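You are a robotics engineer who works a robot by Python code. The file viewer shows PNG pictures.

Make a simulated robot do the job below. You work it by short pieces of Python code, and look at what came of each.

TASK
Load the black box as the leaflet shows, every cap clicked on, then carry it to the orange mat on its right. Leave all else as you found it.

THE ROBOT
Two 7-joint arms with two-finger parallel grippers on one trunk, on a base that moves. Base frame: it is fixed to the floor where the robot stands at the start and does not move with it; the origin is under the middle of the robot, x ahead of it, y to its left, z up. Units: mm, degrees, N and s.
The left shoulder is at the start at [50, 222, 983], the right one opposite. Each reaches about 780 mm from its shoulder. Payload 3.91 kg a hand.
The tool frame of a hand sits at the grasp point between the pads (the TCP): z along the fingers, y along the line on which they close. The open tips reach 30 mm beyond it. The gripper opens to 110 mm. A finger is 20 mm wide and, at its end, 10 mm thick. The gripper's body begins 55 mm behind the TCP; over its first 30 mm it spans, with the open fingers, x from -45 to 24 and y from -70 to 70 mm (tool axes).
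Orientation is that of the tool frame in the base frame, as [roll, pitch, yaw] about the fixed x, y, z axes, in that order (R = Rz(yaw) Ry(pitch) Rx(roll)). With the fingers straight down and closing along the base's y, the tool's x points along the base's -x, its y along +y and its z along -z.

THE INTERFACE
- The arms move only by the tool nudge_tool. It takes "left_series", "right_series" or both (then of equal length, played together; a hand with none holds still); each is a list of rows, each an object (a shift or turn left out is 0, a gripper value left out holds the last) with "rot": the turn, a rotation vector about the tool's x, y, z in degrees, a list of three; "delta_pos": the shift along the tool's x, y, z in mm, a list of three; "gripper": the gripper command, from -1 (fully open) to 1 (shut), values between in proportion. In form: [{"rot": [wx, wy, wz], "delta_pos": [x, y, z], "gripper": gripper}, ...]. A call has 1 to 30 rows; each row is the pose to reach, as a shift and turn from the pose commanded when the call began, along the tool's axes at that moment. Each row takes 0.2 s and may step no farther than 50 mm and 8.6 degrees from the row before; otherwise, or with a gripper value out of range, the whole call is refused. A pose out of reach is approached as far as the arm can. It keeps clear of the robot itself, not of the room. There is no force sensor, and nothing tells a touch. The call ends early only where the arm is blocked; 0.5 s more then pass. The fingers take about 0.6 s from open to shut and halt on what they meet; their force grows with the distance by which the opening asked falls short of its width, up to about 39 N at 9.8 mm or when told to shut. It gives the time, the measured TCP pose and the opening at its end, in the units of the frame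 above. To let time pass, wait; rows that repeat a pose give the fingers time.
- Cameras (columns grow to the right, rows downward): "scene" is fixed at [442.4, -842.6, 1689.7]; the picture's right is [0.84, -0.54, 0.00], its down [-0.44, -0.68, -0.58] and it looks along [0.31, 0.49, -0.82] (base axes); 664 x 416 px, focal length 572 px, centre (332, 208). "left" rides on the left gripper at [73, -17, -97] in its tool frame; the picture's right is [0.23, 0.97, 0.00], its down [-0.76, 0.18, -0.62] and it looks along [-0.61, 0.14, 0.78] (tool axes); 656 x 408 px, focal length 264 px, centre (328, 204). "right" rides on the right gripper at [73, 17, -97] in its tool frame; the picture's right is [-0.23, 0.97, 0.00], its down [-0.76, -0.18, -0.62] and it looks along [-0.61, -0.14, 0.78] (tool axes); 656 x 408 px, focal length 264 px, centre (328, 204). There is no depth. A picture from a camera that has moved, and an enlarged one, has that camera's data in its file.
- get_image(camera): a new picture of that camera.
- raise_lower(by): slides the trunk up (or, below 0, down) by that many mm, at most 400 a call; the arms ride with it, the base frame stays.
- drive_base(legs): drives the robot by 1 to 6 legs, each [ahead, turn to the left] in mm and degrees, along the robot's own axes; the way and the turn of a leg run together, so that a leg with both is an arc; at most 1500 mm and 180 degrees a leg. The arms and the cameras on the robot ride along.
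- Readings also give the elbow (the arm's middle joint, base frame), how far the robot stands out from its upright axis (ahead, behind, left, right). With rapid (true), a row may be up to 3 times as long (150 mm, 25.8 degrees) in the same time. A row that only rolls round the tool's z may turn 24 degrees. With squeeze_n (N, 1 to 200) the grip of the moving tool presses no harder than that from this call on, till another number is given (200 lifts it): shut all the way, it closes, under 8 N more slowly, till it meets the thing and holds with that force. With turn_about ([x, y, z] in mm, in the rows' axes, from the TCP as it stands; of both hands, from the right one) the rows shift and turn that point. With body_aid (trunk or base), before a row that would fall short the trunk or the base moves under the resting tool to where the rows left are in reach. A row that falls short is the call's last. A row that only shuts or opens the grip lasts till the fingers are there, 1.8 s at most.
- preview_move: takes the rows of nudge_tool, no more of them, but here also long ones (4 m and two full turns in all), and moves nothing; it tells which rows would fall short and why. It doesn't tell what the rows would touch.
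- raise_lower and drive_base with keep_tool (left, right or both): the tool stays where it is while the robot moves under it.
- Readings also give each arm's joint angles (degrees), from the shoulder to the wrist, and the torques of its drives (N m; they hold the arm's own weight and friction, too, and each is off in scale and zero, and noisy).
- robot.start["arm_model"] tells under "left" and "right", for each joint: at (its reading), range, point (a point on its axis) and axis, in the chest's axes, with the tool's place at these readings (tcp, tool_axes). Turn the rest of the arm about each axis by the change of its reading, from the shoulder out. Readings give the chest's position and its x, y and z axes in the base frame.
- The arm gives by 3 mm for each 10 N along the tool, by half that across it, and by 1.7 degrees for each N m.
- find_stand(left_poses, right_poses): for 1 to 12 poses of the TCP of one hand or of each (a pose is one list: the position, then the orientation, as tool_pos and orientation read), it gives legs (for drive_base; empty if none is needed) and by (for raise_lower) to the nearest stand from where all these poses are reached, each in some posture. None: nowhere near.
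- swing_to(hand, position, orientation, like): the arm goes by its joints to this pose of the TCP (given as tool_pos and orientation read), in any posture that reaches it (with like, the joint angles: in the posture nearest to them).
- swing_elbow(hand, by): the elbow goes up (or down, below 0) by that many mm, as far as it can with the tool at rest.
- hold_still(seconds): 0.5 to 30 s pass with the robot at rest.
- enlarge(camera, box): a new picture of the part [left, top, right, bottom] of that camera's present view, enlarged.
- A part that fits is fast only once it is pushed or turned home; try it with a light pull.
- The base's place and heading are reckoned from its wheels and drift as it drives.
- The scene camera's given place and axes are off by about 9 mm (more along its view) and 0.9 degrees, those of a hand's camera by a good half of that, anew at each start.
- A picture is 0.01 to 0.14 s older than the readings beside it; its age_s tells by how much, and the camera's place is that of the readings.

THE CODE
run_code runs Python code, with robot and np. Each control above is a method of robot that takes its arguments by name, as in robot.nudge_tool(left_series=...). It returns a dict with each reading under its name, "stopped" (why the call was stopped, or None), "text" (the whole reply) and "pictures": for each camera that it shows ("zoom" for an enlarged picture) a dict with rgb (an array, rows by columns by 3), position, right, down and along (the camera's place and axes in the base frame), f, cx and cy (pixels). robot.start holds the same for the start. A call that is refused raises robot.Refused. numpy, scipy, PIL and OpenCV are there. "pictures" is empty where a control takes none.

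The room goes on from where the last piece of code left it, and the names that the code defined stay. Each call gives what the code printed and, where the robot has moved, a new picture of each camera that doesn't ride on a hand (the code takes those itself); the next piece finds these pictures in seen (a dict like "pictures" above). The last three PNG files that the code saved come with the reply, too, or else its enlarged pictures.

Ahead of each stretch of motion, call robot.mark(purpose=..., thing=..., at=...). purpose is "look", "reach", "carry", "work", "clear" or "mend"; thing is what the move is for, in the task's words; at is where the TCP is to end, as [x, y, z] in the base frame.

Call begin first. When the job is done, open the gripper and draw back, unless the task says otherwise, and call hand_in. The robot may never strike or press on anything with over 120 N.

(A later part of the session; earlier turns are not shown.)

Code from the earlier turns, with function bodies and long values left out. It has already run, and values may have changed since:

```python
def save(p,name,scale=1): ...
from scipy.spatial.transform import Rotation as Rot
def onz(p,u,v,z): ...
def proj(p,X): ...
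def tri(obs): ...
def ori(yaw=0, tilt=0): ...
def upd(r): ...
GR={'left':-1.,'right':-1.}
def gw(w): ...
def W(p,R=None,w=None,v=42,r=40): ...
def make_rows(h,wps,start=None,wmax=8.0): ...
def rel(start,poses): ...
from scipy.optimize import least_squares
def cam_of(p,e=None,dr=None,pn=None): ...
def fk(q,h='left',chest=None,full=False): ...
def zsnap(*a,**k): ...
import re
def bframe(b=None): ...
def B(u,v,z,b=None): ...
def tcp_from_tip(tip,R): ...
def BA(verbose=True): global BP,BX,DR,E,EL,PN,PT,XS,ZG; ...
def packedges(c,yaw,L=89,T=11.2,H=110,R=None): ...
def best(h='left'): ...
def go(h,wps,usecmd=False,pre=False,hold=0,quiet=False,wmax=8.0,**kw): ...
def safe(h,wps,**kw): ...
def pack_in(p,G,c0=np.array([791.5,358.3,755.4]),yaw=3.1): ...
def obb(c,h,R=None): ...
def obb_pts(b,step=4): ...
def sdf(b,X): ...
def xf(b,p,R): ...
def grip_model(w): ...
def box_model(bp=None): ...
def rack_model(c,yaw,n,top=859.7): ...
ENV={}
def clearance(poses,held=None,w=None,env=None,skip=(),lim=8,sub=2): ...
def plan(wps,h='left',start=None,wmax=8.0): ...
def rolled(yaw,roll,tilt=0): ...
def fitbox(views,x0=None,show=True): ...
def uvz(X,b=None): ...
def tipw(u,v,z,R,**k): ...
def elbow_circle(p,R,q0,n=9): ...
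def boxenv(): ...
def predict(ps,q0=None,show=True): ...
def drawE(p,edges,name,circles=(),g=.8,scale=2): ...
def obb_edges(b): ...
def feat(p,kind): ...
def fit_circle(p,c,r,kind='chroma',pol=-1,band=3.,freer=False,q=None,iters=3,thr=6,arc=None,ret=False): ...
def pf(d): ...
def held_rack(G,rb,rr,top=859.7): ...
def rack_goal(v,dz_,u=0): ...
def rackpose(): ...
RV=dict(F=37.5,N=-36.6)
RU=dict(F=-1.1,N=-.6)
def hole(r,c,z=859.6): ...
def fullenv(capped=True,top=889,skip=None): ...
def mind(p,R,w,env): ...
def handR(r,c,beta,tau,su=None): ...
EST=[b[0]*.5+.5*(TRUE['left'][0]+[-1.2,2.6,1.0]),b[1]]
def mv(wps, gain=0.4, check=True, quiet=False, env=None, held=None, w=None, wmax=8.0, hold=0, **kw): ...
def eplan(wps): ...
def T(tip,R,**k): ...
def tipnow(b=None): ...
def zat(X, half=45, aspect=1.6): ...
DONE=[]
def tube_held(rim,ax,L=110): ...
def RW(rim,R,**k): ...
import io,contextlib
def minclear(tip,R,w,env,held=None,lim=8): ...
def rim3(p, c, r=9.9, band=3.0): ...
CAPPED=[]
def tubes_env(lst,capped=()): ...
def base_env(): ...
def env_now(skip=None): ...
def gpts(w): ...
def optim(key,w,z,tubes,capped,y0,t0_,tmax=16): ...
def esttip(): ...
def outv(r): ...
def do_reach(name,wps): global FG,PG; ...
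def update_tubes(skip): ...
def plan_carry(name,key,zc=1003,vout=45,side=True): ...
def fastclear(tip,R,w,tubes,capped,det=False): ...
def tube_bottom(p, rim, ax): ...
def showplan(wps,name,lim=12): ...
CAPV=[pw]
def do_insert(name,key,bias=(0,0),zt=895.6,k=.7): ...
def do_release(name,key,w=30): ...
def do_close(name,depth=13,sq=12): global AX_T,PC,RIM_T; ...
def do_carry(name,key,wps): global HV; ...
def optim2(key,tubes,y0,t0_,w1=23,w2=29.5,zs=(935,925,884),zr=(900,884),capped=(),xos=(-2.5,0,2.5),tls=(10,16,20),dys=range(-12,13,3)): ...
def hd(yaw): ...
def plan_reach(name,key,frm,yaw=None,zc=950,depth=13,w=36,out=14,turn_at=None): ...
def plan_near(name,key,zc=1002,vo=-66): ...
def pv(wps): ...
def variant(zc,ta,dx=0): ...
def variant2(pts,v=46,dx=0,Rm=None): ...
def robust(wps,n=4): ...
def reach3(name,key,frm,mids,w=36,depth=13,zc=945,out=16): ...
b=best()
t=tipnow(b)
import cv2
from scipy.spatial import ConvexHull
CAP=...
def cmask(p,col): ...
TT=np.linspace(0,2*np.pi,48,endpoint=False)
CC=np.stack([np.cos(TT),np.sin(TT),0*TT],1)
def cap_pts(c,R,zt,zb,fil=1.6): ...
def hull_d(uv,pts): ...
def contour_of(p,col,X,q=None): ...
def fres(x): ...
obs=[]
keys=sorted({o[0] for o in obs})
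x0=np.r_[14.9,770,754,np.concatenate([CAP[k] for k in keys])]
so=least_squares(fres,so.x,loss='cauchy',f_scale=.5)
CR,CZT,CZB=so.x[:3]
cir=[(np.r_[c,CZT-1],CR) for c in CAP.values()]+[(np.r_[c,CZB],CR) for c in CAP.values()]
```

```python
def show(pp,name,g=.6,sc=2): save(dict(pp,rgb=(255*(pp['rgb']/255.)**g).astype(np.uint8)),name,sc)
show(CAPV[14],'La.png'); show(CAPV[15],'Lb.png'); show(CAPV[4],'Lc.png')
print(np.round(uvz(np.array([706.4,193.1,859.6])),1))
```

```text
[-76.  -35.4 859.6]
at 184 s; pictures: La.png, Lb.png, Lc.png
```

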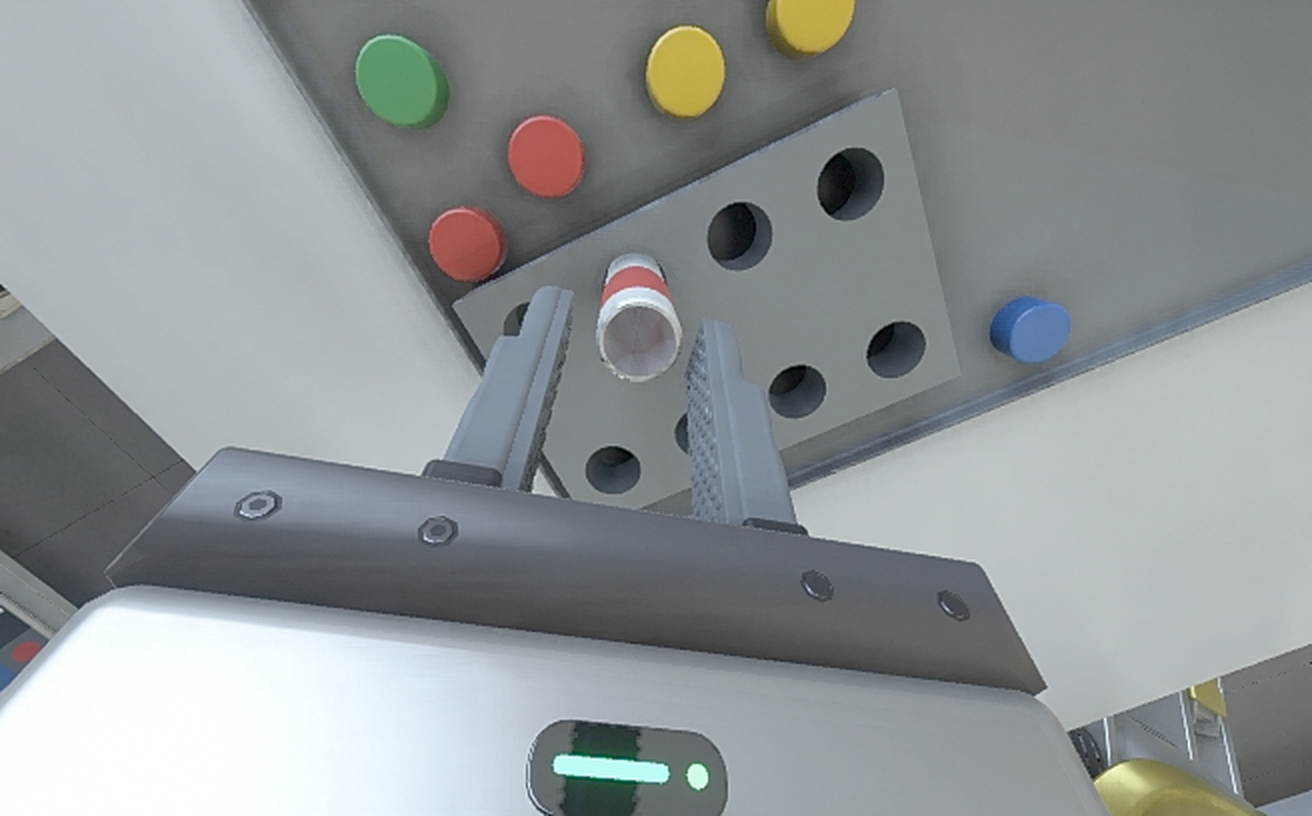

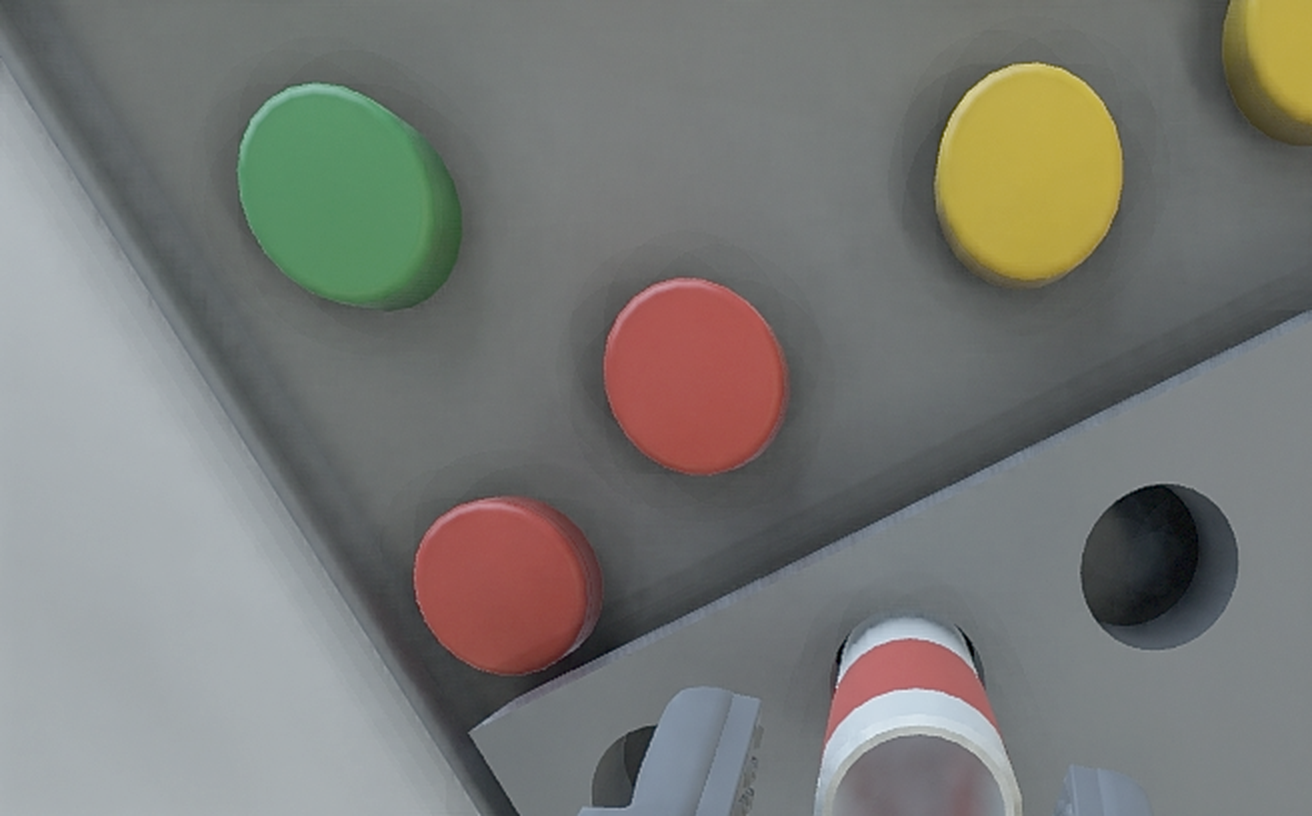

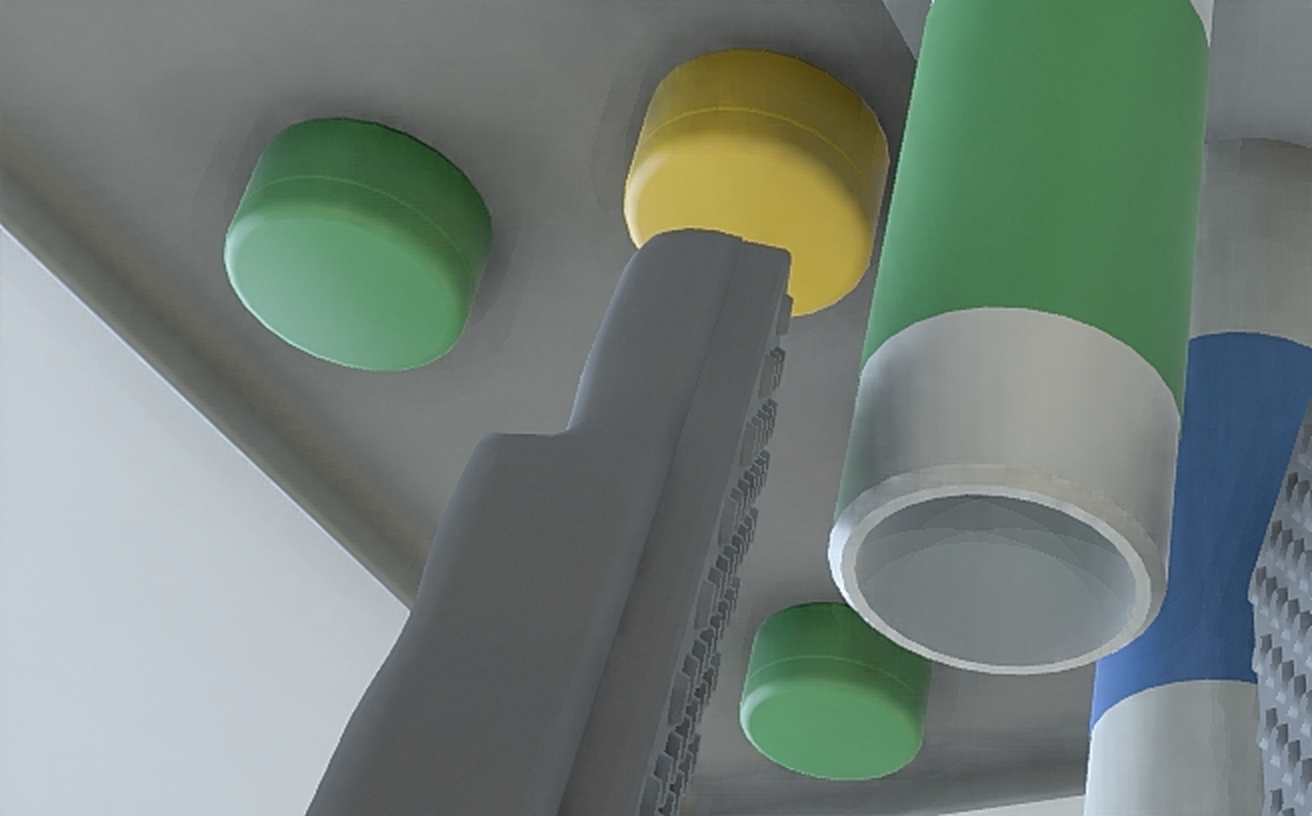

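```python
c6,c14,c15,c3,c2,c4,c12=[cam_of(CAPV[i]) for i in (6,14,15,3,2,4,12)]
print('stand corner -y,+x',tri([(c6,750/2,134/2),(c14,895/2,88/2),(c3,718/2,236/2)]))
print('stand corner -y,-x',tri([(c6,877/2,390/2),(c14,961/2,374/2),(c2,463,199*0+11)])) 
print(onz(c14,961/2,374/2,785),onz(c6,877/2,390/2,785))
print('stand corner +y,+x',onz(c6,375/2,391/2,785),onz(c15,468/2,733/2,785))
for z in (756,760,764):
    print(z,'outer +y',onz(c15,0,62/2,z).round(1),onz(c15,495/2,815/2,z).round(1),onz(c4,1085/2,795/2,z).round(1),'| +x',onz(c4,0,228/2,z).round(1),onz(c4,408/2,608/2,z).round(1),onz(c6,250/2,0,z).round(1),'corner',onz(c6,121/2,126/2,z).round(1))
print('floor edge',onz(c15,40/2,15/2,754.3).round(1),onz(c15,380/2,560/2,754.3).round(1),onz(c4,0,130/2,754.3).round(1))
print('-x side',onz(c14,1311/2,283/2,760).round(1),onz(c14,795/2,490/2,760).round(1),onz(c14,1311/2,255/2,754.3).round(1))
```

```text
stand corner -y,+x (array([842.6, 489.9, 783.3]), [0.3, 0.4, 0.5])
stand corner -y,-x (array([721.1, 483.4, 785. ]), [1.8, 1.7, 3.4])
[719.19959119 483.4808286  785.        ] [719.3931721  484.17606413 785.        ]
stand corner +y,+x [833.7540806 676.3729203 785.       ] [832.9396649  679.20354198 785.        ]
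756 outer +y [951.  703.6 756. ] [814.3 693.8 756. ] [886.9 709.  756. ] | +x [982.3 544.1 756. ] [977.6 631.5 756. ] [973.6 628.4 756. ] corner [967.7 702.6 756. ]
760 outer +y [949.4 701.9 760. ] [814.9 692.2 760. ] [884.4 702.9 760. ] | +x [977.9 541.3 760. ] [973.3 626.9 760. ] [971.6 627.  760. ] corner [965.9 700.  760. ]
764 outer +y [947.8 700.1 764. ] [815.4 690.6 764. ] [881.9 696.7 764. ] | +x [973.5 538.4 764. ] [969.  622.3 764. ] [969.7 625.6 764. ] corner [964.1 697.3 764. ]
floor edge [954.6 694.8 754.3] [864.5 689.6 754.3] [971.4 531.3 754.3]
-x side [684.3 299.5 760. ] [671.3 568.4 760. ] [695.8 294.4 754.3]
at 184 s; pictures: none, as the robot has not moved
```

```python
RU['N']=-3.6; RV['N']=-35.2; RU['F']=-.4; RV['F']=37.9
BE={k:v for k,v in base_env().items() if re.match('handle|side|end|rack.tab',k)}
def fastclear(tip,R,w,tubes,capped,det=False):
    X=R.apply(gpts(w))+tcp_from_tip(tip,R); X=X[X[:,2]<max(975,tip[2]+10)]; out={}
    for k,o in BE.items(): out[k]=sdf(o,X).min()
    Xl=X[X[:,2]<915]
    for k in tubes if len(Xl) else []:
        c=hole(*k); d=np.linalg.norm(Xl[:,:2]-c[:2],axis=1); rr,top=(15,899.5) if k in capped else (12,896.5)
        a=d-rr; b_=Xl[:,2]-top; out[k]=np.where((a>0)&(b_>0),np.hypot(a,b_),np.maximum(a,b_)).min()
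    if det: return [(k,round(float(v),1)) for k,v in sorted(out.items(),key=lambda kv:kv[1])[:4]]
    return min(out.values())
NB={'red':'yellow','yellow':'red','green':'blue','blue':'green'}
def optcap(key,cp,y0,tls,z=889,dys=range(-12,13,3)):
    Hk=hole(*key); res=[]; nb=[(key[0],NB[key[1]])]; capd=nb if cp else []
    for dy in dys:
        yaw=y0+dy
        for tl in tls:
            Rk=ori(yaw,tl)
            for xo in (-2,0,2):
                P=np.r_[Hk[:2],0]+hd(yaw)*xo
                c=min(fastclear(P+[0,0,z+18],Rk,29,nb,capd),fastclear(P+[0,0,z],Rk,34.5,nb,capd),fastclear(P+[0,0,z+11],Rk,34.5,nb,capd))
                res.append((round(float(c-.05*abs(tl)-.15*abs(xo)),2),round(float(c),1),yaw,int(tl),xo))
    res.sort(reverse=True); print(key,'nb capped' if cp else 'nb open  ',[r[1:] for r in res[:4]])
Y0={('F','red'):(50,-1),('F','yellow'):(62,-1),('F','green'):(130,1),('F','blue'):(55,-1),('N','green'):(60,1),('N','blue'):(139,-1),('N','red'):(143,-1),('N','yellow'):(132,-1)}
for key,(y0,s_) in Y0.items():
    for cp in (0,1): optcap(key,cp,y0,s_*np.array([10,16,21]),dys=range(-9,10,3))
```

```text
('F', 'red') nb open   [(6.9, 50, -21, 2), (6.4, 53, -21, 2), (5.9, 50, -16, 2), (5.5, 47, -21, 2)]
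('F', 'red') nb capped [(5.3, 53, -21, 2), (5.2, 56, -21, 2), (4.7, 53, -16, 2), (3.9, 56, -21, 0)]
('F', 'yellow') nb open   [(5.0, 68, -21, 2), (4.7, 65, -21, 0), (4.7, 62, -16, 2), (4.6, 65, -21, 2)]
('F', 'yellow') nb capped [(3.3, 65, -16, 0), (3.5, 68, -21, 0), (3.2, 71, -21, 0), (3.4, 68, -21, -2)]
('F', 'green') nb open   [(4.9, 127, 21, 0), (4.9, 130, 16, -2), (4.9, 124, 21, -2), (4.8, 127, 21, -2)]
('F', 'green') nb capped [(3.7, 124, 21, 0), (3.2, 127, 16, 0), (3.1, 130, 16, 0), (3.4, 124, 21, 2)]
('F', 'blue') nb open   [(5.8, 55, -16, -2), (5.9, 58, -21, -2), (5.2, 61, -16, 0), (5.1, 58, -16, 0)]
('F', 'blue') nb capped [(4.0, 61, -16, -2), (3.6, 64, -16, 0), (3.3, 58, -16, -2), (3.3, 64, -21, -2)]
('N', 'green') nb open   [(3.9, 63, 21, 0), (4.0, 63, 21, -2), (3.7, 60, 16, -2), (3.6, 66, 21, -2)]
('N', 'green') nb capped [(2.8, 66, 21, 0), (2.1, 60, 16, 0), (2.1, 63, 21, 0), (2.3, 63, 21, 2)]
('N', 'blue') nb open   [(5.3, 136, -21, -2), (4.7, 133, -21, 0), (4.3, 136, -16, 0), (4.3, 139, -16, -2)]
('N', 'blue') nb capped [(2.7, 136, -16, -2), (2.7, 130, -21, -2), (2.6, 133, -21, -2), (2.0, 133, -16, 0)]
('N', 'red') nb open   [(4.8, 146, -21, 2), (4.4, 146, -16, 2), (4.3, 143, -21, 2), (3.8, 143, -16, 2)]
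('N', 'red') nb capped [(3.8, 140, -21, 2), (3.7, 143, -21, 2), (3.5, 143, -16, 2), (3.4, 137, -21, 2)]
('N', 'yellow') nb open   [(3.9, 129, -21, 2), (3.4, 132, -21, 0), (3.1, 135, -16, 2), (3.0, 129, -21, 0)]
('N', 'yellow') nb capped [(2.2, 129, -21, 0), (1.9, 132, -16, 0), (1.9, 126, -21, 0), (2.1, 129, -21, -2)]
at 184 s; pictures: none, as the robot has not moved
```

```python
CC_={('F','blue'):(56,-16,-1.5),('F','yellow'):(63,-17,1.5),('F','red'):(53,-18,2),('F','green'):(125,20,0),('N','blue'):(136,-18,-1),('N','green'):(65,20,0),('N','yellow'):(131,-19,1.5),('N','red'):(143,-17,2)}
CN={'b':'blue','y':'yellow','r':'red','g':'green'}; CZT=769.7; CZB=754.3; CR=15.0
def cyl(c,r,z0,z1,name):
    return {f'{name}_{a}':obb([c[0],c[1],(z0+z1)/2],[r*.966,r*.26,(z1-z0)/2],Rot.from_euler('z',a,degrees=True)) for a in range(0,180,30)}
def env_now(skip=None):
    e=base_env()
    for k in DONE:
        if k==skip: continue
        e.update(cyl(hole(*k),12,860,896.5,'tube'+k[0]+k[1]))
        if k in CAPPED: e.update(cyl(hole(*k),15,884,899.5,'cap'+k[0]+k[1]))
    for k,c in CAP.items():
        if k!=skip: e.update(cyl(c,15,754.3,769.7,'c'+k))
    Rz=Rot.from_euler('z',2.9,degrees=True)
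    e['stand']=obb([776.3,581.0,769],[61.8,94.5,14.7],Rz); e['tray']=obb([825,480,752],[150,220,2.3],Rz)
    e['rimN']=obb([825,687.9+2.5,758],[150,3.3,5.6],Rot.from_euler('z',3.5,degrees=True)); e['rimW']=obb([683.5,450,758],[4,240,5.6],Rz); e['rimE']=obb([970.5,540,758],[4,160,5.6],Rz)
    e['rimE2']=obb([982,330,758],[4,60,5.6],Rz)
    return e
def fit_cap(p,col,c,zt=None,zb=None,free=''):
    zt=CZT if zt is None else zt; zb=zt-15.4 if zb is None else zb
    cn,q,d=contour_of(p,col,[c[0],c[1],(zt+zb)/2])
    def f(x): 
        dz=x[2] if 'z' in free else 0
        return (hull_d(proj(q,cap_pts(x[:2],x[3] if 'r' in free else CR,zt+dz,zb+dz+(x[4] if 'h' in free else 0))),cn)+.5)*d/q['f']
    so=least_squares(f,[c[0],c[1],0,CR,0],loss='soft_l1',f_scale=.7); so=least_squares(f,so.x,loss='cauchy',f_scale=.2)
    return dict(c=np.r_[so.x[:2],zt+so.x[2]],r=round(float(so.x[3]),2),h=round(float(zt-zb-so.x[4]),2),n=f'{(np.abs(so.fun)<.35).sum()}/{len(so.fun)}')
def plan_cap(name,key,frm,yaw,mids,w=41,zc=945,out=16,zh=783,tilt=None,zr=904):
    Rg=ori(yaw,CC_[key][1] if tilt is None else tilt); c=np.r_[CAP[name],0]+hd(yaw)*CC_[key][2]; t=esttip(); R0=EST[1]; o=outv(frm[0])
    w_=[T([t[0],t[1],zr],R0,v=25,r=6),T(np.r_[t[:2],zc]+o*out,R0,v=32,r=12)]
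    for P,Rm in mids: w_.append(T(P,Rm or R0,v=46,r=40))
    last=w_[-1]['p']; dr=last[:2]-c[:2]; dr/=np.linalg.norm(dr)
    w_+=[T([*(c[:2]+dr*14),zh+45],Rg,w=w,v=46,r=30),T([c[0],c[1],zh+16],Rg,v=28,r=10),T([c[0],c[1],zh],Rg,v=16)]
    ps=eplan(w_); clearance(ps,env=env_now(),lim=9,skip=[('tip','(tube|cap)'+frm[0]+frm[1])],sub=3); predict(ps); print(robust(w_))
    print('at the grasp:',minclear(np.r_[c[:2],759.8],Rg,w,{k:v for k,v in env_now(name).items() if k!='tray'},lim=12))
    return w_
wps=plan_cap('b1',('F','blue'),('N','red'),85,[(B(-150,-45,945),ori(140,-16))],zc=935)
print(*[(q[0]+q[1].apply([0,0,30])).round(0) for q in eplan(wps)])
```

```text
14 rows; near: [((6.6, 0), ('tip+', 'tubeNyellow_120')), ((6.6, 0), ('tip+', 'tubeNyellow_150')), ((7.0, 0), ('tip-', 'handle1')), ((8.7, 0), ('fin-', 'handle1')), ((8.8, 0), ('tip+', 'tubeNyellow_90'))]
   own: end q [ 51.  88. -53.  51. -74.  84. -79.] max err 0.0 min elbow z 1005.0 max j6 88
(['ok', 'ok', 'ok', 'ok'], 'min j2', 88, 'max j6', 88, 'end', array([ 51.,  88., -53.,  51., -74.,  84., -79.]))
at the grasp: []
[705. 193. 898.] [694. 192. 925.] [689. 223. 939.] [699. 262. 939.] [723. 279. 927.] [753. 292. 911.] [784. 305. 895.] [815. 318. 879.] [845. 331. 863.] [876. 344. 846.] [903. 356. 830.] [919. 363. 810.] [924. 365. 791.] [924. 365. 783.]
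at 184 s; pictures: scene
```

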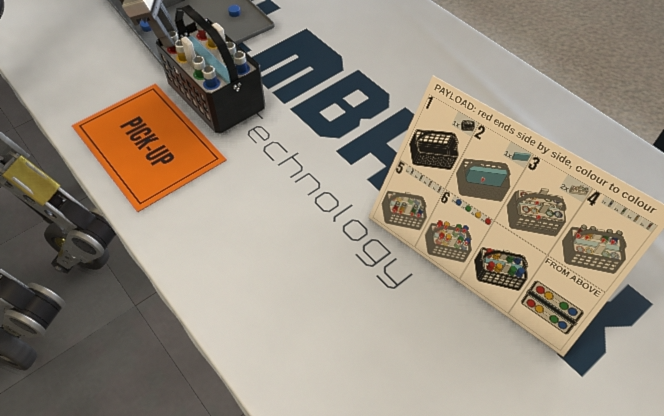

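```python
def carry_far(key,tip0,R0,zc=935,vo=62,zhov=906.5):
    Rh=ori(*CC_[key][:2]); H=hole(*key)+hd(CC_[key][0])*CC_[key][2]; uh=uvz(H)
    return [T(tip0+[0,0,30],R0,v=25,r=15),T(B(min(uh[0]-60,-20),vo+8,zc+8),Rh,v=46,r=50),T(B(uh[0]-2,uh[1]+14,zc),Rh,v=36,r=12),T([H[0],H[1],zhov+10],Rh,v=18,r=6),T([H[0],H[1],zhov],Rh,v=10)]
for yaw in (60,70,85,110):
    with contextlib.redirect_stdout(io.StringIO()) as s_: w_=plan_cap('b1',('F','blue'),('N','red'),yaw,[(B(-150,-45,945),ori(140,-16))],zc=935)
    tip0=np.r_[CAP['b1'],759.8]; Rg=ori(yaw,-16); w2=w_+[T(tip0,Rg,v=20,r=0)]+carry_far(('F','blue'),tip0,Rg)
    ps=eplan(w2); tr=predict(ps,show=False); print(yaw,len(ps),pv(w2)[:60]); print('   ',*[q[[0,1,3,5]].round().astype(int) for q,e in tr[2::2]])
    print('    elbow z',*[int(fk(q,full=True)[2][3][2]) for q,e in tr[2::2]])
```

```text
60 30 ok
    [ 33 118 127  80] [ 51 121 122  79] [ 54 117 112  78] [ 55 112  98  80] [ 55 103  81  86] [55 91 59 96] [ 61  79  38 101] [56 77 35 96] [ 58  80  43 100] [ 61  80  60 104] [ 70  73  68 112] [ 82  64  68 115] [ 86  53  60 113] [ 81  53  65 109]
    elbow z 1135 1113 1095 1076 1052 1016 990 979 989 994 993 1006 1011 996
70 29 ok
    [ 32 118 126  80] [ 51 121 122  78] [ 54 117 110  77] [ 55 110  94  80] [ 54 100  74  86] [57 86 50 97] [55 82 42 93] [54 82 42 92] [58 84 57 97] [ 66  79  67 106] [ 76  69  69 115] [ 84  58  65 114] [ 83  52  63 111] [ 80  53  66 109]
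    elbow z 1135 1113 1094 1073 1044 1005 991 989 1000 996 996 1007 1002 993
85 27 ok
    [ 32 118 126  80] [ 51 121 121  78] [ 54 115 105  76] [ 54 106  84  80] [54 92 58 89] [51 88 51 85] [50 88 50 84] [57 88 62 92] [ 65  81  69 103] [ 75  69  70 114] [ 84  58  65 114] [ 83  52  63 111] [ 80  53  66 109]
    elbow z 1135 1112 1089 1060 1019 1005 1004 1008 999 997 1007 1002 993
110 26 ok
    [ 33 118 127  80] [ 51 120 119  76] [ 52 114 101  73] [ 51 103  77  76] [50 96 63 74] [48 95 62 69] [52 95 67 79] [58 88 73 92] [ 68  76  73 107] [ 82  64  68 115] [ 85  53  61 113] [ 81  53  65 110]
    elbow z 1134 1112 1088 1053 1028 1024 1026 1011 994 1005 1009 995
at 184 s; pictures: scene
```

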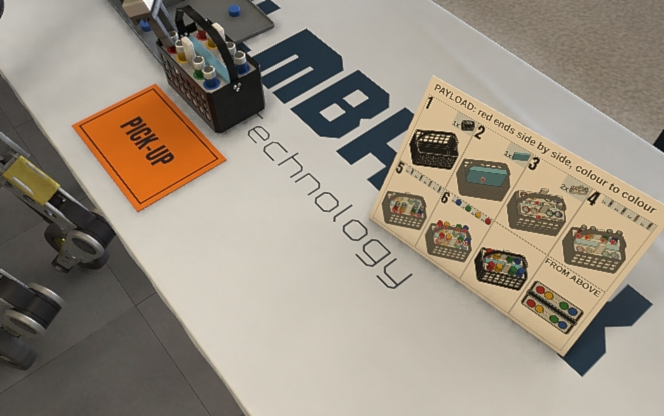

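```python
wps=plan_cap('b0',('N','blue'),('N','red'),150,[(B(-150,-45,938),ori(146,-17))],zc=935,w=40)
print(*[(q[0]+q[1].apply([0,0,30])).round(0) for q in eplan(wps)])
def carry_near(key,tip0,R0,zc=935,vo=-62,zhov=906.5,Rm=None):
    Rh=ori(*CC_[key][:2]); H=hole(*key)+hd(CC_[key][0])*CC_[key][2]; uh=uvz(H)
    return [T(tip0+[0,0,35],R0,v=25,r=15),T(B(-150,vo+6,zc+5),Rm or Rh,v=46,r=50),T(B(uh[0]-2,uh[1]-20,zc),Rh,v=42,r=14),T([H[0],H[1],zhov+10],Rh,v=18,r=6),T([H[0],H[1],zhov],Rh,v=10)]
tip0=np.r_[CAP['b0'],759.8]; Rg=ori(150,-18); w2=wps+[T(tip0,Rg,v=20,r=0)]+carry_near(('N','blue'),tip0,Rg)
ps=eplan(w2); tr=predict(ps,show=False); print(len(ps),pv(w2)[:60]); print('   ',*[q[[0,1,3,5]].round().astype(int) for q,e in tr[2::2]])
print('    elbow z',*[int(fk(q,full=True)[2][3][2]) for q,e in tr[2::2]])
```

```text
11 rows; near: [((6.7, 0), ('tip+', 'tubeNyellow_120')), ((6.7, 0), ('tip+', 'tubeNyellow_150')), ((6.9, 0), ('tip-', 'handle1')), ((8.7, 0), ('fin-', 'handle1')), ((8.8, 0), ('tip+', 'tubeNyellow_90'))]
   own: end q [ 67. 141. -90. 127. -88.  50.  12.] max err 0.0 min elbow z 1099.0 max j6 79
(['ok', 'ok', 'ok', 'ok'], 'min j2', 116, 'max j6', 79, 'end', array([ 67., 141., -90., 127., -88.,  50.,  12.]))
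at the grasp: [(2.1, ('tip+', 'rimW')), (8.3, ('fin-', 'stand'))]
[705. 193. 898.] [694. 192. 925.] [689. 225. 936.] [690. 268. 931.] [695. 306. 910.] [701. 342. 884.] [706. 378. 859.] [712. 413. 833.] [715. 431. 810.] [716. 436. 791.] [716. 436. 783.]
26 ok
    [ 32 118 127  79] [ 55 130 132  72] [ 63 140 132  62] [ 66 143 128  54] [ 67 140 127  48] [ 66 142 128  52] [ 64 138 134  62] [ 59 129 133  73] [ 41 110 128  85] [ -6 115 119  76] [-26 131 106  66] [-30 131 103  63]
    elbow z 1137 1126 1116 1104 1096 1102 1111 1114 1096 1142 1187 1178
at 184 s; pictures: scene
```

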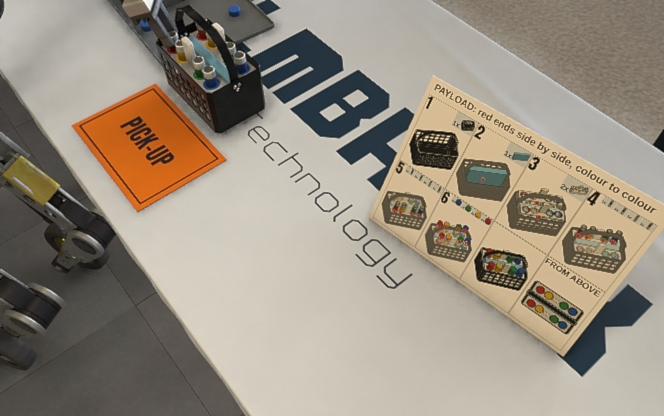

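```python
wps=plan_cap('b0',('N','blue'),('N','red'),163,[(B(-150,-45,938),ori(148,-17))],zc=935,w=40)
def do_hover(name,wps):
    global PG,FG
    robot.mark(purpose='reach',thing=CN[name[0]]+' cap',at=list(wps[-1]['p']-[0,0,23]))
    b=mv(wps,gain=.3)
    PG=zat(np.r_[CAP[name],765],40); FG=fit_cap(PG,name[0],CAP[name])
    print('tip',tipnow(b).round(1),'cap',FG,'was',CAP[name].round(1)); print(fit_cap(PG,name[0],FG['c'],free='r'))
    drawE(PG,[],'Lg.png',circles=[(FG['c']-[0,0,1],15),(FG['c']-[0,0,15.4],15)],scale=2)
do_hover('b0',wps)
_=zsnap('scene',[125,0,285,100],'Sg.png',scale=2)
```

```text
11 rows; near: [((6.6, 0), ('tip+', 'tubeNyellow_120')), ((6.6, 0), ('tip+', 'tubeNyellow_150')), ((7.0, 0), ('tip-', 'handle1')), ((8.7, 0), ('fin-', 'handle1')), ((8.8, 0), ('tip+', 'tubeNyellow_90'))]
   own: end q [ 62. 141. -88. 130. -94.  49.  32.] max err 0.0 min elbow z 1113.0 max j6 79
(['ok', 'ok', 'ok', 'ok'], 'min j2', 116, 'max j6', 79, 'end', array([ 62., 141., -88., 130., -94.,  49.,  32.]))
at the grasp: [(6.5, ('tip+', 'rimW')), (11.2, ('fin-', 'stand'))]
t 186.3 at [708.3 438.1 811.6] err [ 0.9 -0.6  0. ] [ 0.1 -0.   0. ] w 39.0 q [ 59 140 -87 130 -93  46  32] elbow z 1126.9
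tip [717.1 435.4 783. ] cap {'c': array([715.73169358, 436.57968459, 769.7       ]), 'r': 15.0, 'h': 15.4, 'n': '93/93'} was [715.3 436.2]
{'c': array([715.76751637, 436.55489049, 769.712763  ]), 'r': 14.83, 'h': 15.4, 'n': '93/93'}
at 186 s; pictures: scene, Lg.png, Sg.png
```

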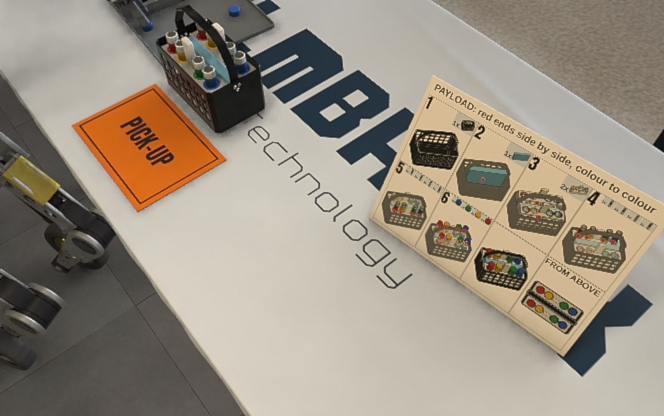

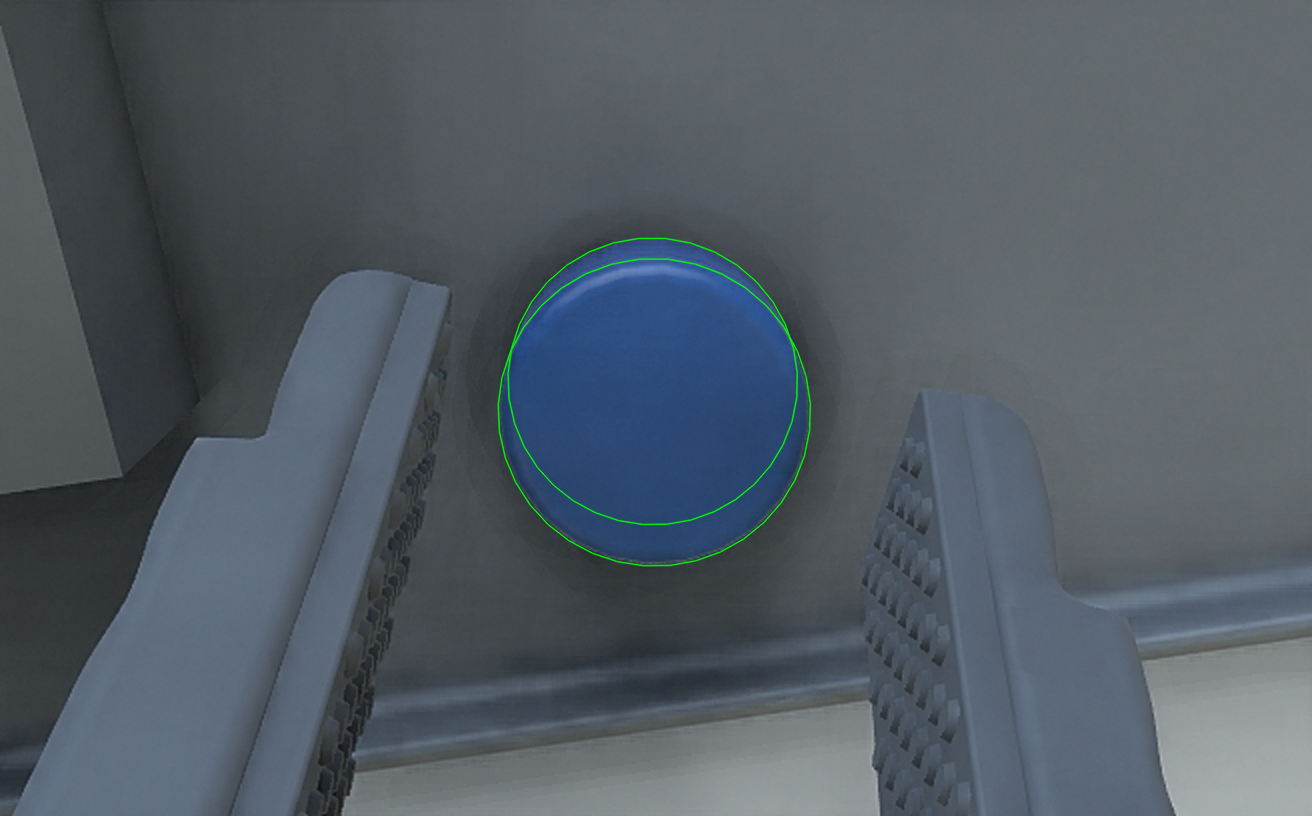

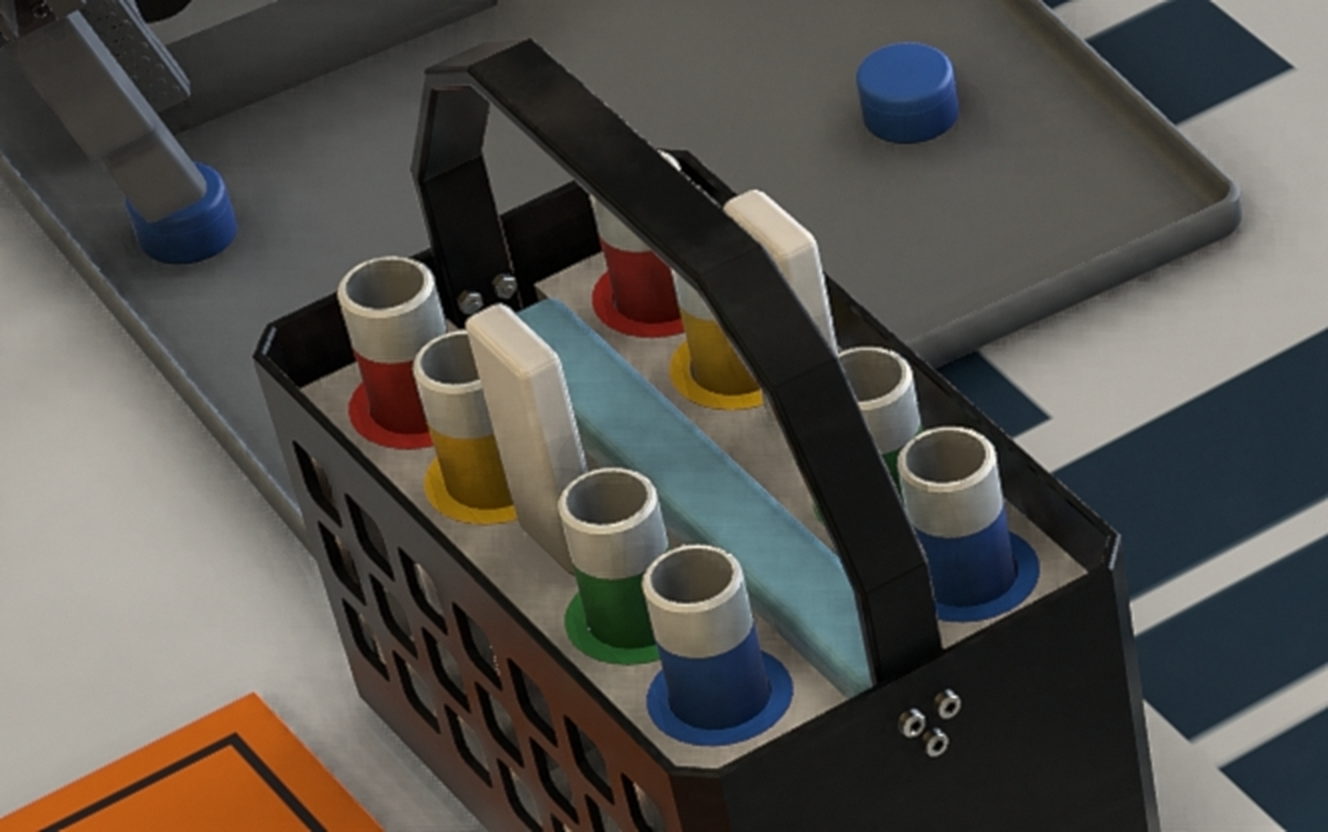

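```python
CR=14.85
def do_pick(name,key,yaw,ztip=759.8,sq=200,xo=None):
    global CAP_T,CAX_T,PC
    xo=CC_[key][2] if xo is None else xo
    meas=PG['Tp']+PG['TR'].apply([0,0,30]); want=np.r_[FG['c'][:2],0]+hd(yaw)*xo+EST[1].apply([0,.15,0]); e=esttip()
    tgt=np.r_[e[:2]+(want[:2]-meas[:2])*.85, ztip+(e[2]-meas[2])*.5]
    w_=[T([tgt[0],tgt[1],e[2]-11],EST[1],v=13,r=0),T(tgt,EST[1],v=13,r=0)]
    st,ps=make_rows('left',w_,(EST[0],EST[1])); ps=[(tcp_from_tip([tgt[0],tgt[1],tgt[2]+9],EST[1]),EST[1],GR['left']),(tcp_from_tip(tgt,EST[1]),EST[1],GR['left'])]
    robot.mark(purpose='reach',thing=CN[name[0]]+' cap',at=list(ps[-1][0]))
    r=upd(robot.nudge_tool(left_series=rel(st,ps))); EST[0]=ps[-1][0]; assert not r['stopped'],r['text']
    p=zat(FG['c'],36); f=fit_cap(p,name[0],FG['c']); ct=p['TR'].inv().apply(f['c']-p['Tp']); tz=(p['Tp']+p['TR'].apply([0,0,30]))
    print('down: tip',tz.round(1),'cap',f,'in tool',ct.round(2))
    d=p['TR'].apply([0,ct[1]+.15,0])*(abs(ct[1]+.15)>1.5)
    if tz[2]>ztip+1.3: d=d+[0,0,ztip+.3-tz[2]]
    if np.linalg.norm(d)>.5:
        dl=list(map(float,EST[1].inv().apply(d))); rows=[dict(delta_pos=dl,gripper=gw(35)),dict(delta_pos=dl,gripper=1)]; EST[0]=EST[0]+d
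    else: rows=[dict(gripper=1)]
    r=upd(robot.nudge_tool(left_series=rows,squeeze_n=sq)); GR['left']=1
    PC=zat(FG['c'],36); f=fit_cap(PC,name[0],FG['c']); CAP_T=PC['TR'].inv().apply(f['c']-PC['Tp']); CAX_T=PC['TR'].inv().apply([0,0,-1.])
    print('t',r['time'],'w',r['left_width'],r['stopped'],'shift',d.round(1),'tip',(PC['Tp']+PC['TR'].apply([0,0,30])).round(1),'cap',f,'CAP_T',CAP_T.round(2),'EST-meas',(EST[0]-PC['Tp']).round(1))
    drawE(PC,[],'Lg.png',circles=[(f['c']-[0,0,1.6],CR),(f['c']-[0,0,15.4],CR)],scale=2)
do_pick('b0',('N','blue'),163)
_=zsnap('scene',[125,0,205,50],'Sg.png',scale=2)
```

```text
down: tip [716.3 436.  761.3] cap {'c': array([715.02498243, 437.21815036, 769.7       ]), 'r': 14.85, 'h': 15.4, 'n': '84/84'} in tool [ 1.09 -0.79 21.52]
t 187.6 w 28.5 None shift [ 0.   0.  -1.2] tip [716.1 436.  761. ] cap {'c': array([714.58876766, 436.42437015, 769.7       ]), 'r': 14.85, 'h': 15.4, 'n': '74/85'} CAP_T [ 1.16  0.02 21.26] EST-meas [-0.   0.5 -2.4]
at 188 s; pictures: scene, Lg.png, Sg.png
```

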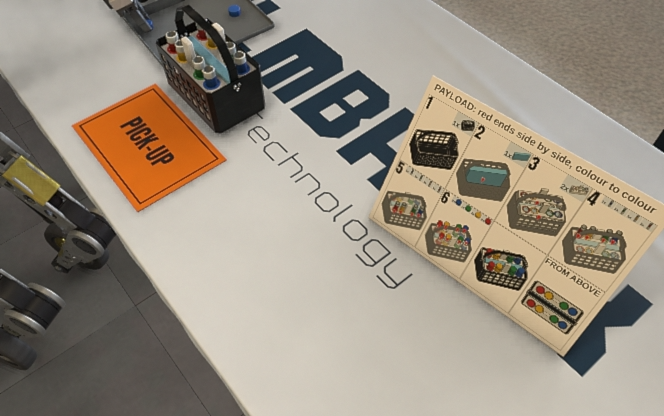

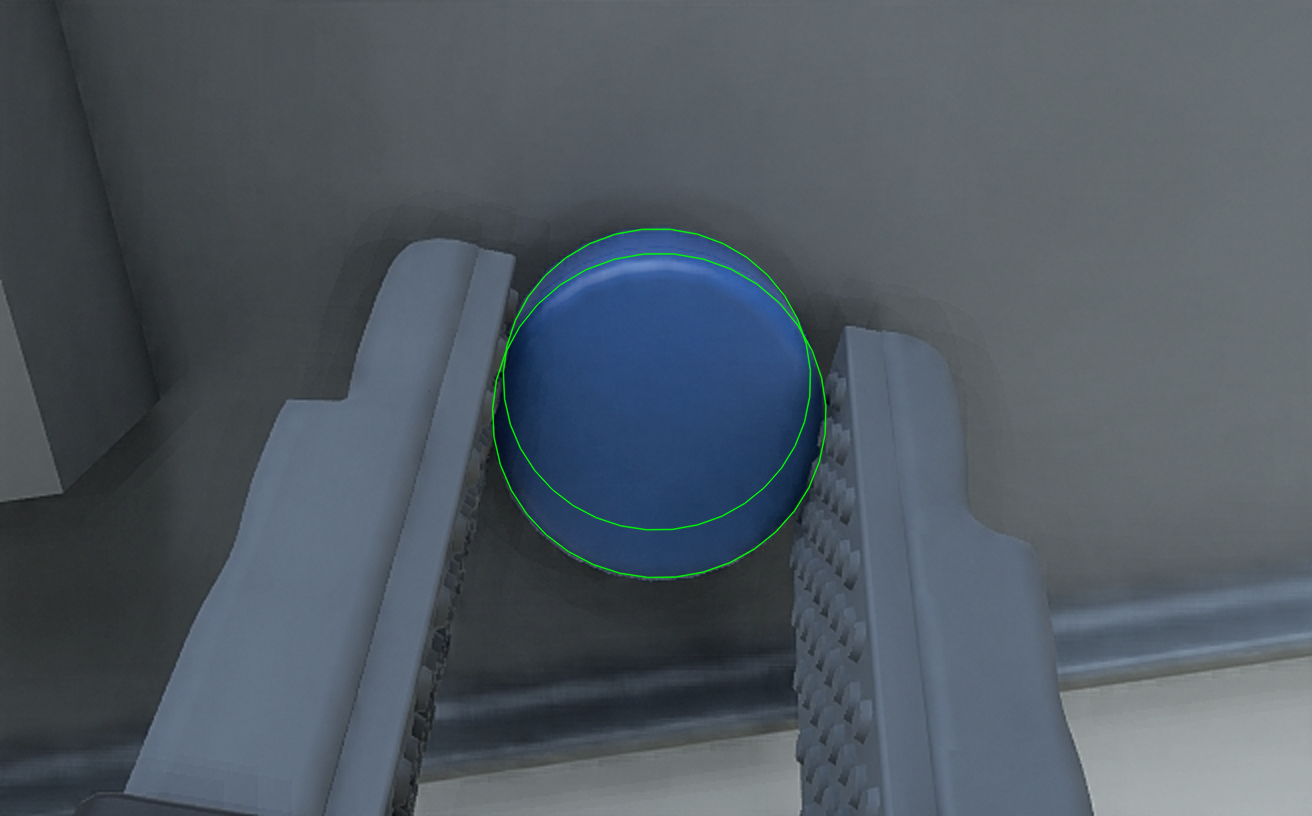

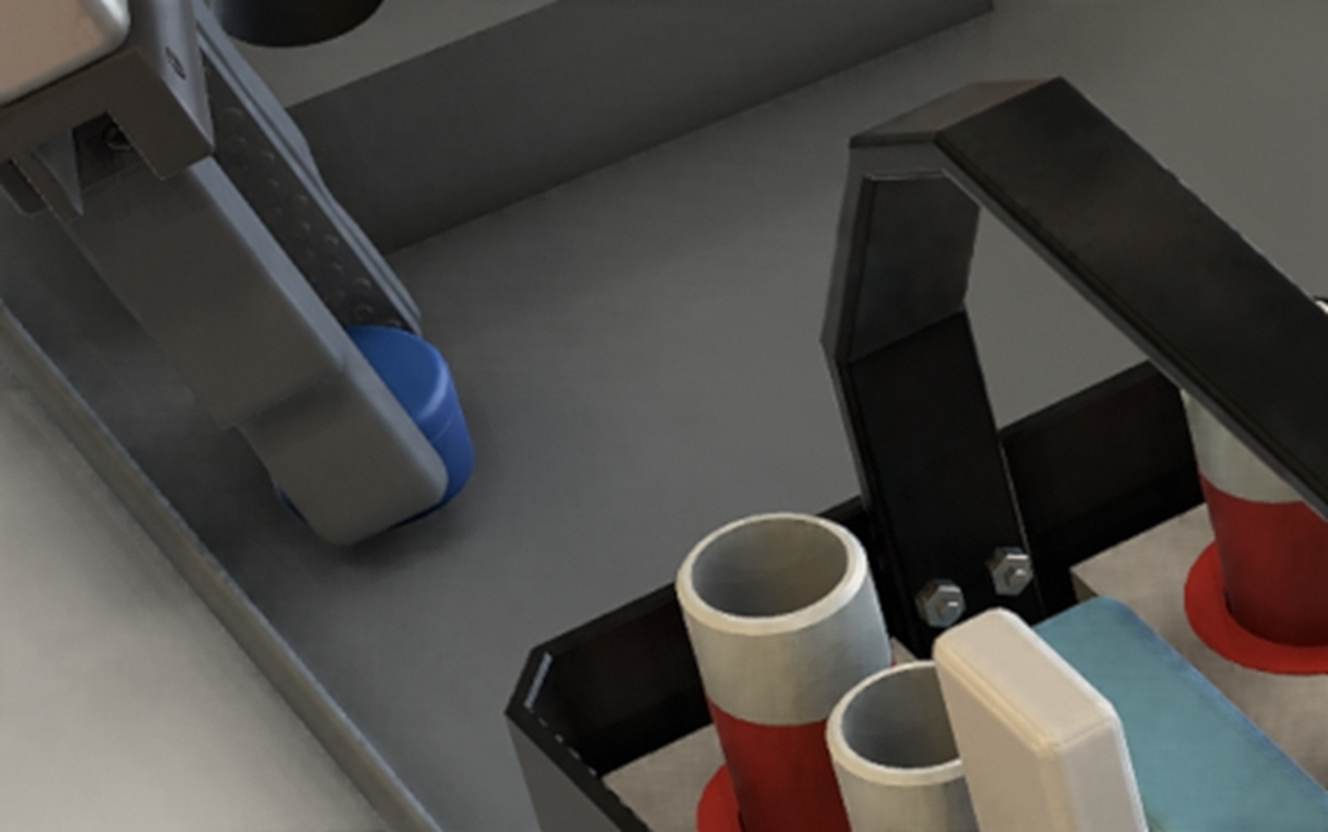

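```python
EST[0]=EST[0]+[0,0,1.0]
def CW(top,R,**k): return W(np.array(top,float)-R.apply(CAP_T),R,**k)
def cap_held():
    z=CAX_T/np.linalg.norm(CAX_T); x=np.cross([0,1.,0],z); x/=np.linalg.norm(x); Rr=Rot.from_matrix(np.stack([x,np.cross(z,x),z],1))
    return {f'held{a}':obb(CAP_T+z*7.7,[13.8,5.7,7.7],Rr*Rot.from_euler('z',a,degrees=True)) for a in (0,45,90,135)}
def Rplace(key):
    # turn about the vertical only, so that the cap stays level
    x=EST[1].apply([-1,0,0]); return Rot.from_euler('z',CC_[key][0]-np.degrees(np.arctan2(x[1],x[0])),degrees=True)*EST[1]
def plan_capcarry(name,key,via=None,zc=950,zh=920,vo=22,lift=35):
    H=TM.get(key,hole(*key)); uh=uvz(H); Rh=Rplace(key); c0=EST[0]+EST[1].apply(CAP_T); s_=1 if key[0]=='F' else -1
    w_=[CW(c0+[0,0,lift],EST[1],v=25,r=15)]
    for P,Rm in via or []: w_.append(CW(P,Rm or Rh,v=46,r=50))
    w_+=[CW(B(uh[0]-2,uh[1]+s_*vo,zc),Rh,v=42,r=14),CW([H[0],H[1],zh+11],Rh,v=17,r=6),CW([H[0],H[1],zh],Rh,v=9)]
    ps=eplan(w_); clearance(ps,cap_held(),28.5,env=env_now(name),lim=9,skip=[('held|tip','tray')],sub=3); predict(ps); print(robust(w_))
    print(*[np.round(uvz(q[0]+q[1].apply(CAP_T))).astype(int) for q in ps])
    return w_
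TM={}
wps=plan_capcarry('b0',('N','blue'),via=[(B(-150,-58,950),None)])
```

```text
15 rows; near: [((3.9, 13), ('fin-', 'handle3')), ((4.1, 13), ('fin-', 'handle4')), ((8.1, 14), ('held0', 'tubeNblue_0')), ((8.1, 14), ('held0', 'tubeNblue_120')), ((8.1, 14), ('held0', 'tubeNblue_150')), ((8.1, 14), ('held0', 'tubeNblue_30')), ((8.1, 14), ('held0', 'tubeNblue_60')), ((8.1, 14), ('held0', 'tubeNblue_90')), ((8.1, 14), ('held135', 'tubeNblue_0')), ((8.1, 14), ('held135', 'tubeNblue_120')), ((8.1, 14), ('held135', 'tubeNblue_150')), ((8.1, 14), ('held135', 'tubeNblue_30')), ((8.1, 14), ('held135', 'tubeNblue_60')), ((8.1, 14), ('held135', 'tubeNblue_90'))]
   own: end q [-29. 132.  27. 103. -69.  62.  45.] max err 0.0 min elbow z 1117.0 max j6 81
(['ok', 'ok', 'ok', 'ok'], 'min j2', 112, 'max j6', 81, 'end', array([-29., 132.,  27., 103., -69.,  62.,  45.]))
[-317    0  783] [-309   -3  810] [-275  -15  840] [-242  -26  870] [-208  -38  899] [-174  -49  928] [-134  -56  946] [-92 -58 950] [-50 -58 950] [ -9 -58 950] [ 33 -57 950] [ 66 -52 945] [ 68 -39 934] [ 68 -35 924] [ 68 -35 920]
at 188 s; pictures: scene
```

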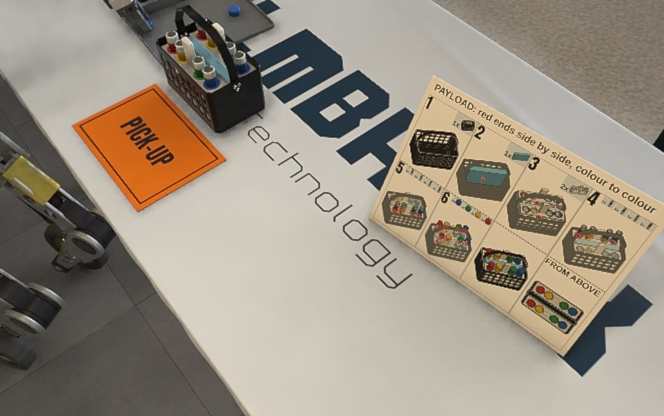

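```python
for w_ in wps[-2:]: w_['p']+=outv('N')*2
key=('N','blue')
robot.mark(purpose='carry',thing='blue cap',at=list(wps[-1]['p']-[0,0,21]))
b=mv(wps,gain=.3); top=b[0]+b[1].apply(CAP_T); print('cap top',top.round(1),'hole',hole(*key).round(1))
p=zat(top-[0,0,30],36); fr=fit_circle(p,hole(*key),18,band=4); print(fr)
q=cam_of(p); ang=np.degrees(np.arctan2(*(q['position']-top)[[1,0]]))
fb=fit_circle(p,hole(*key,z=881),12,kind='chroma',pol=1,arc=(ang-70,ang+70),band=3); print('band',fb)
drawE(p,[],'Lh.png',circles=[(fr['c'] if fr else hole(*key),18),(top-[0,0,1.6],CR),(top-[0,0,15.4],CR)]+([(fb['c'],12)] if fb else []))
_=zsnap('scene',[165,40,245,90],'Sg.png',scale=2)
```

```text
t 191.2 at [712.7  53.9 940.7] err [-2.2 -0.8  0.8] [ 0.   0.1 -0. ] w 28.4 q [-28 133  26 104 -68  61  46] elbow z 1189.9
cap top [718.2  48.6 920.8] hole [722.4  49.6 859.6]
{'c': array([722.98482611,  49.66976373, 859.6       ]), 'r': 18, 'n': 46, 'rms': 0.08121711832686744}
band {'c': array([723.12483125,  50.21691064, 881.        ]), 'r': 12, 'n': 50, 'rms': 0.054589650803713724}
at 191 s; pictures: scene, Lh.png, Sg.png
```

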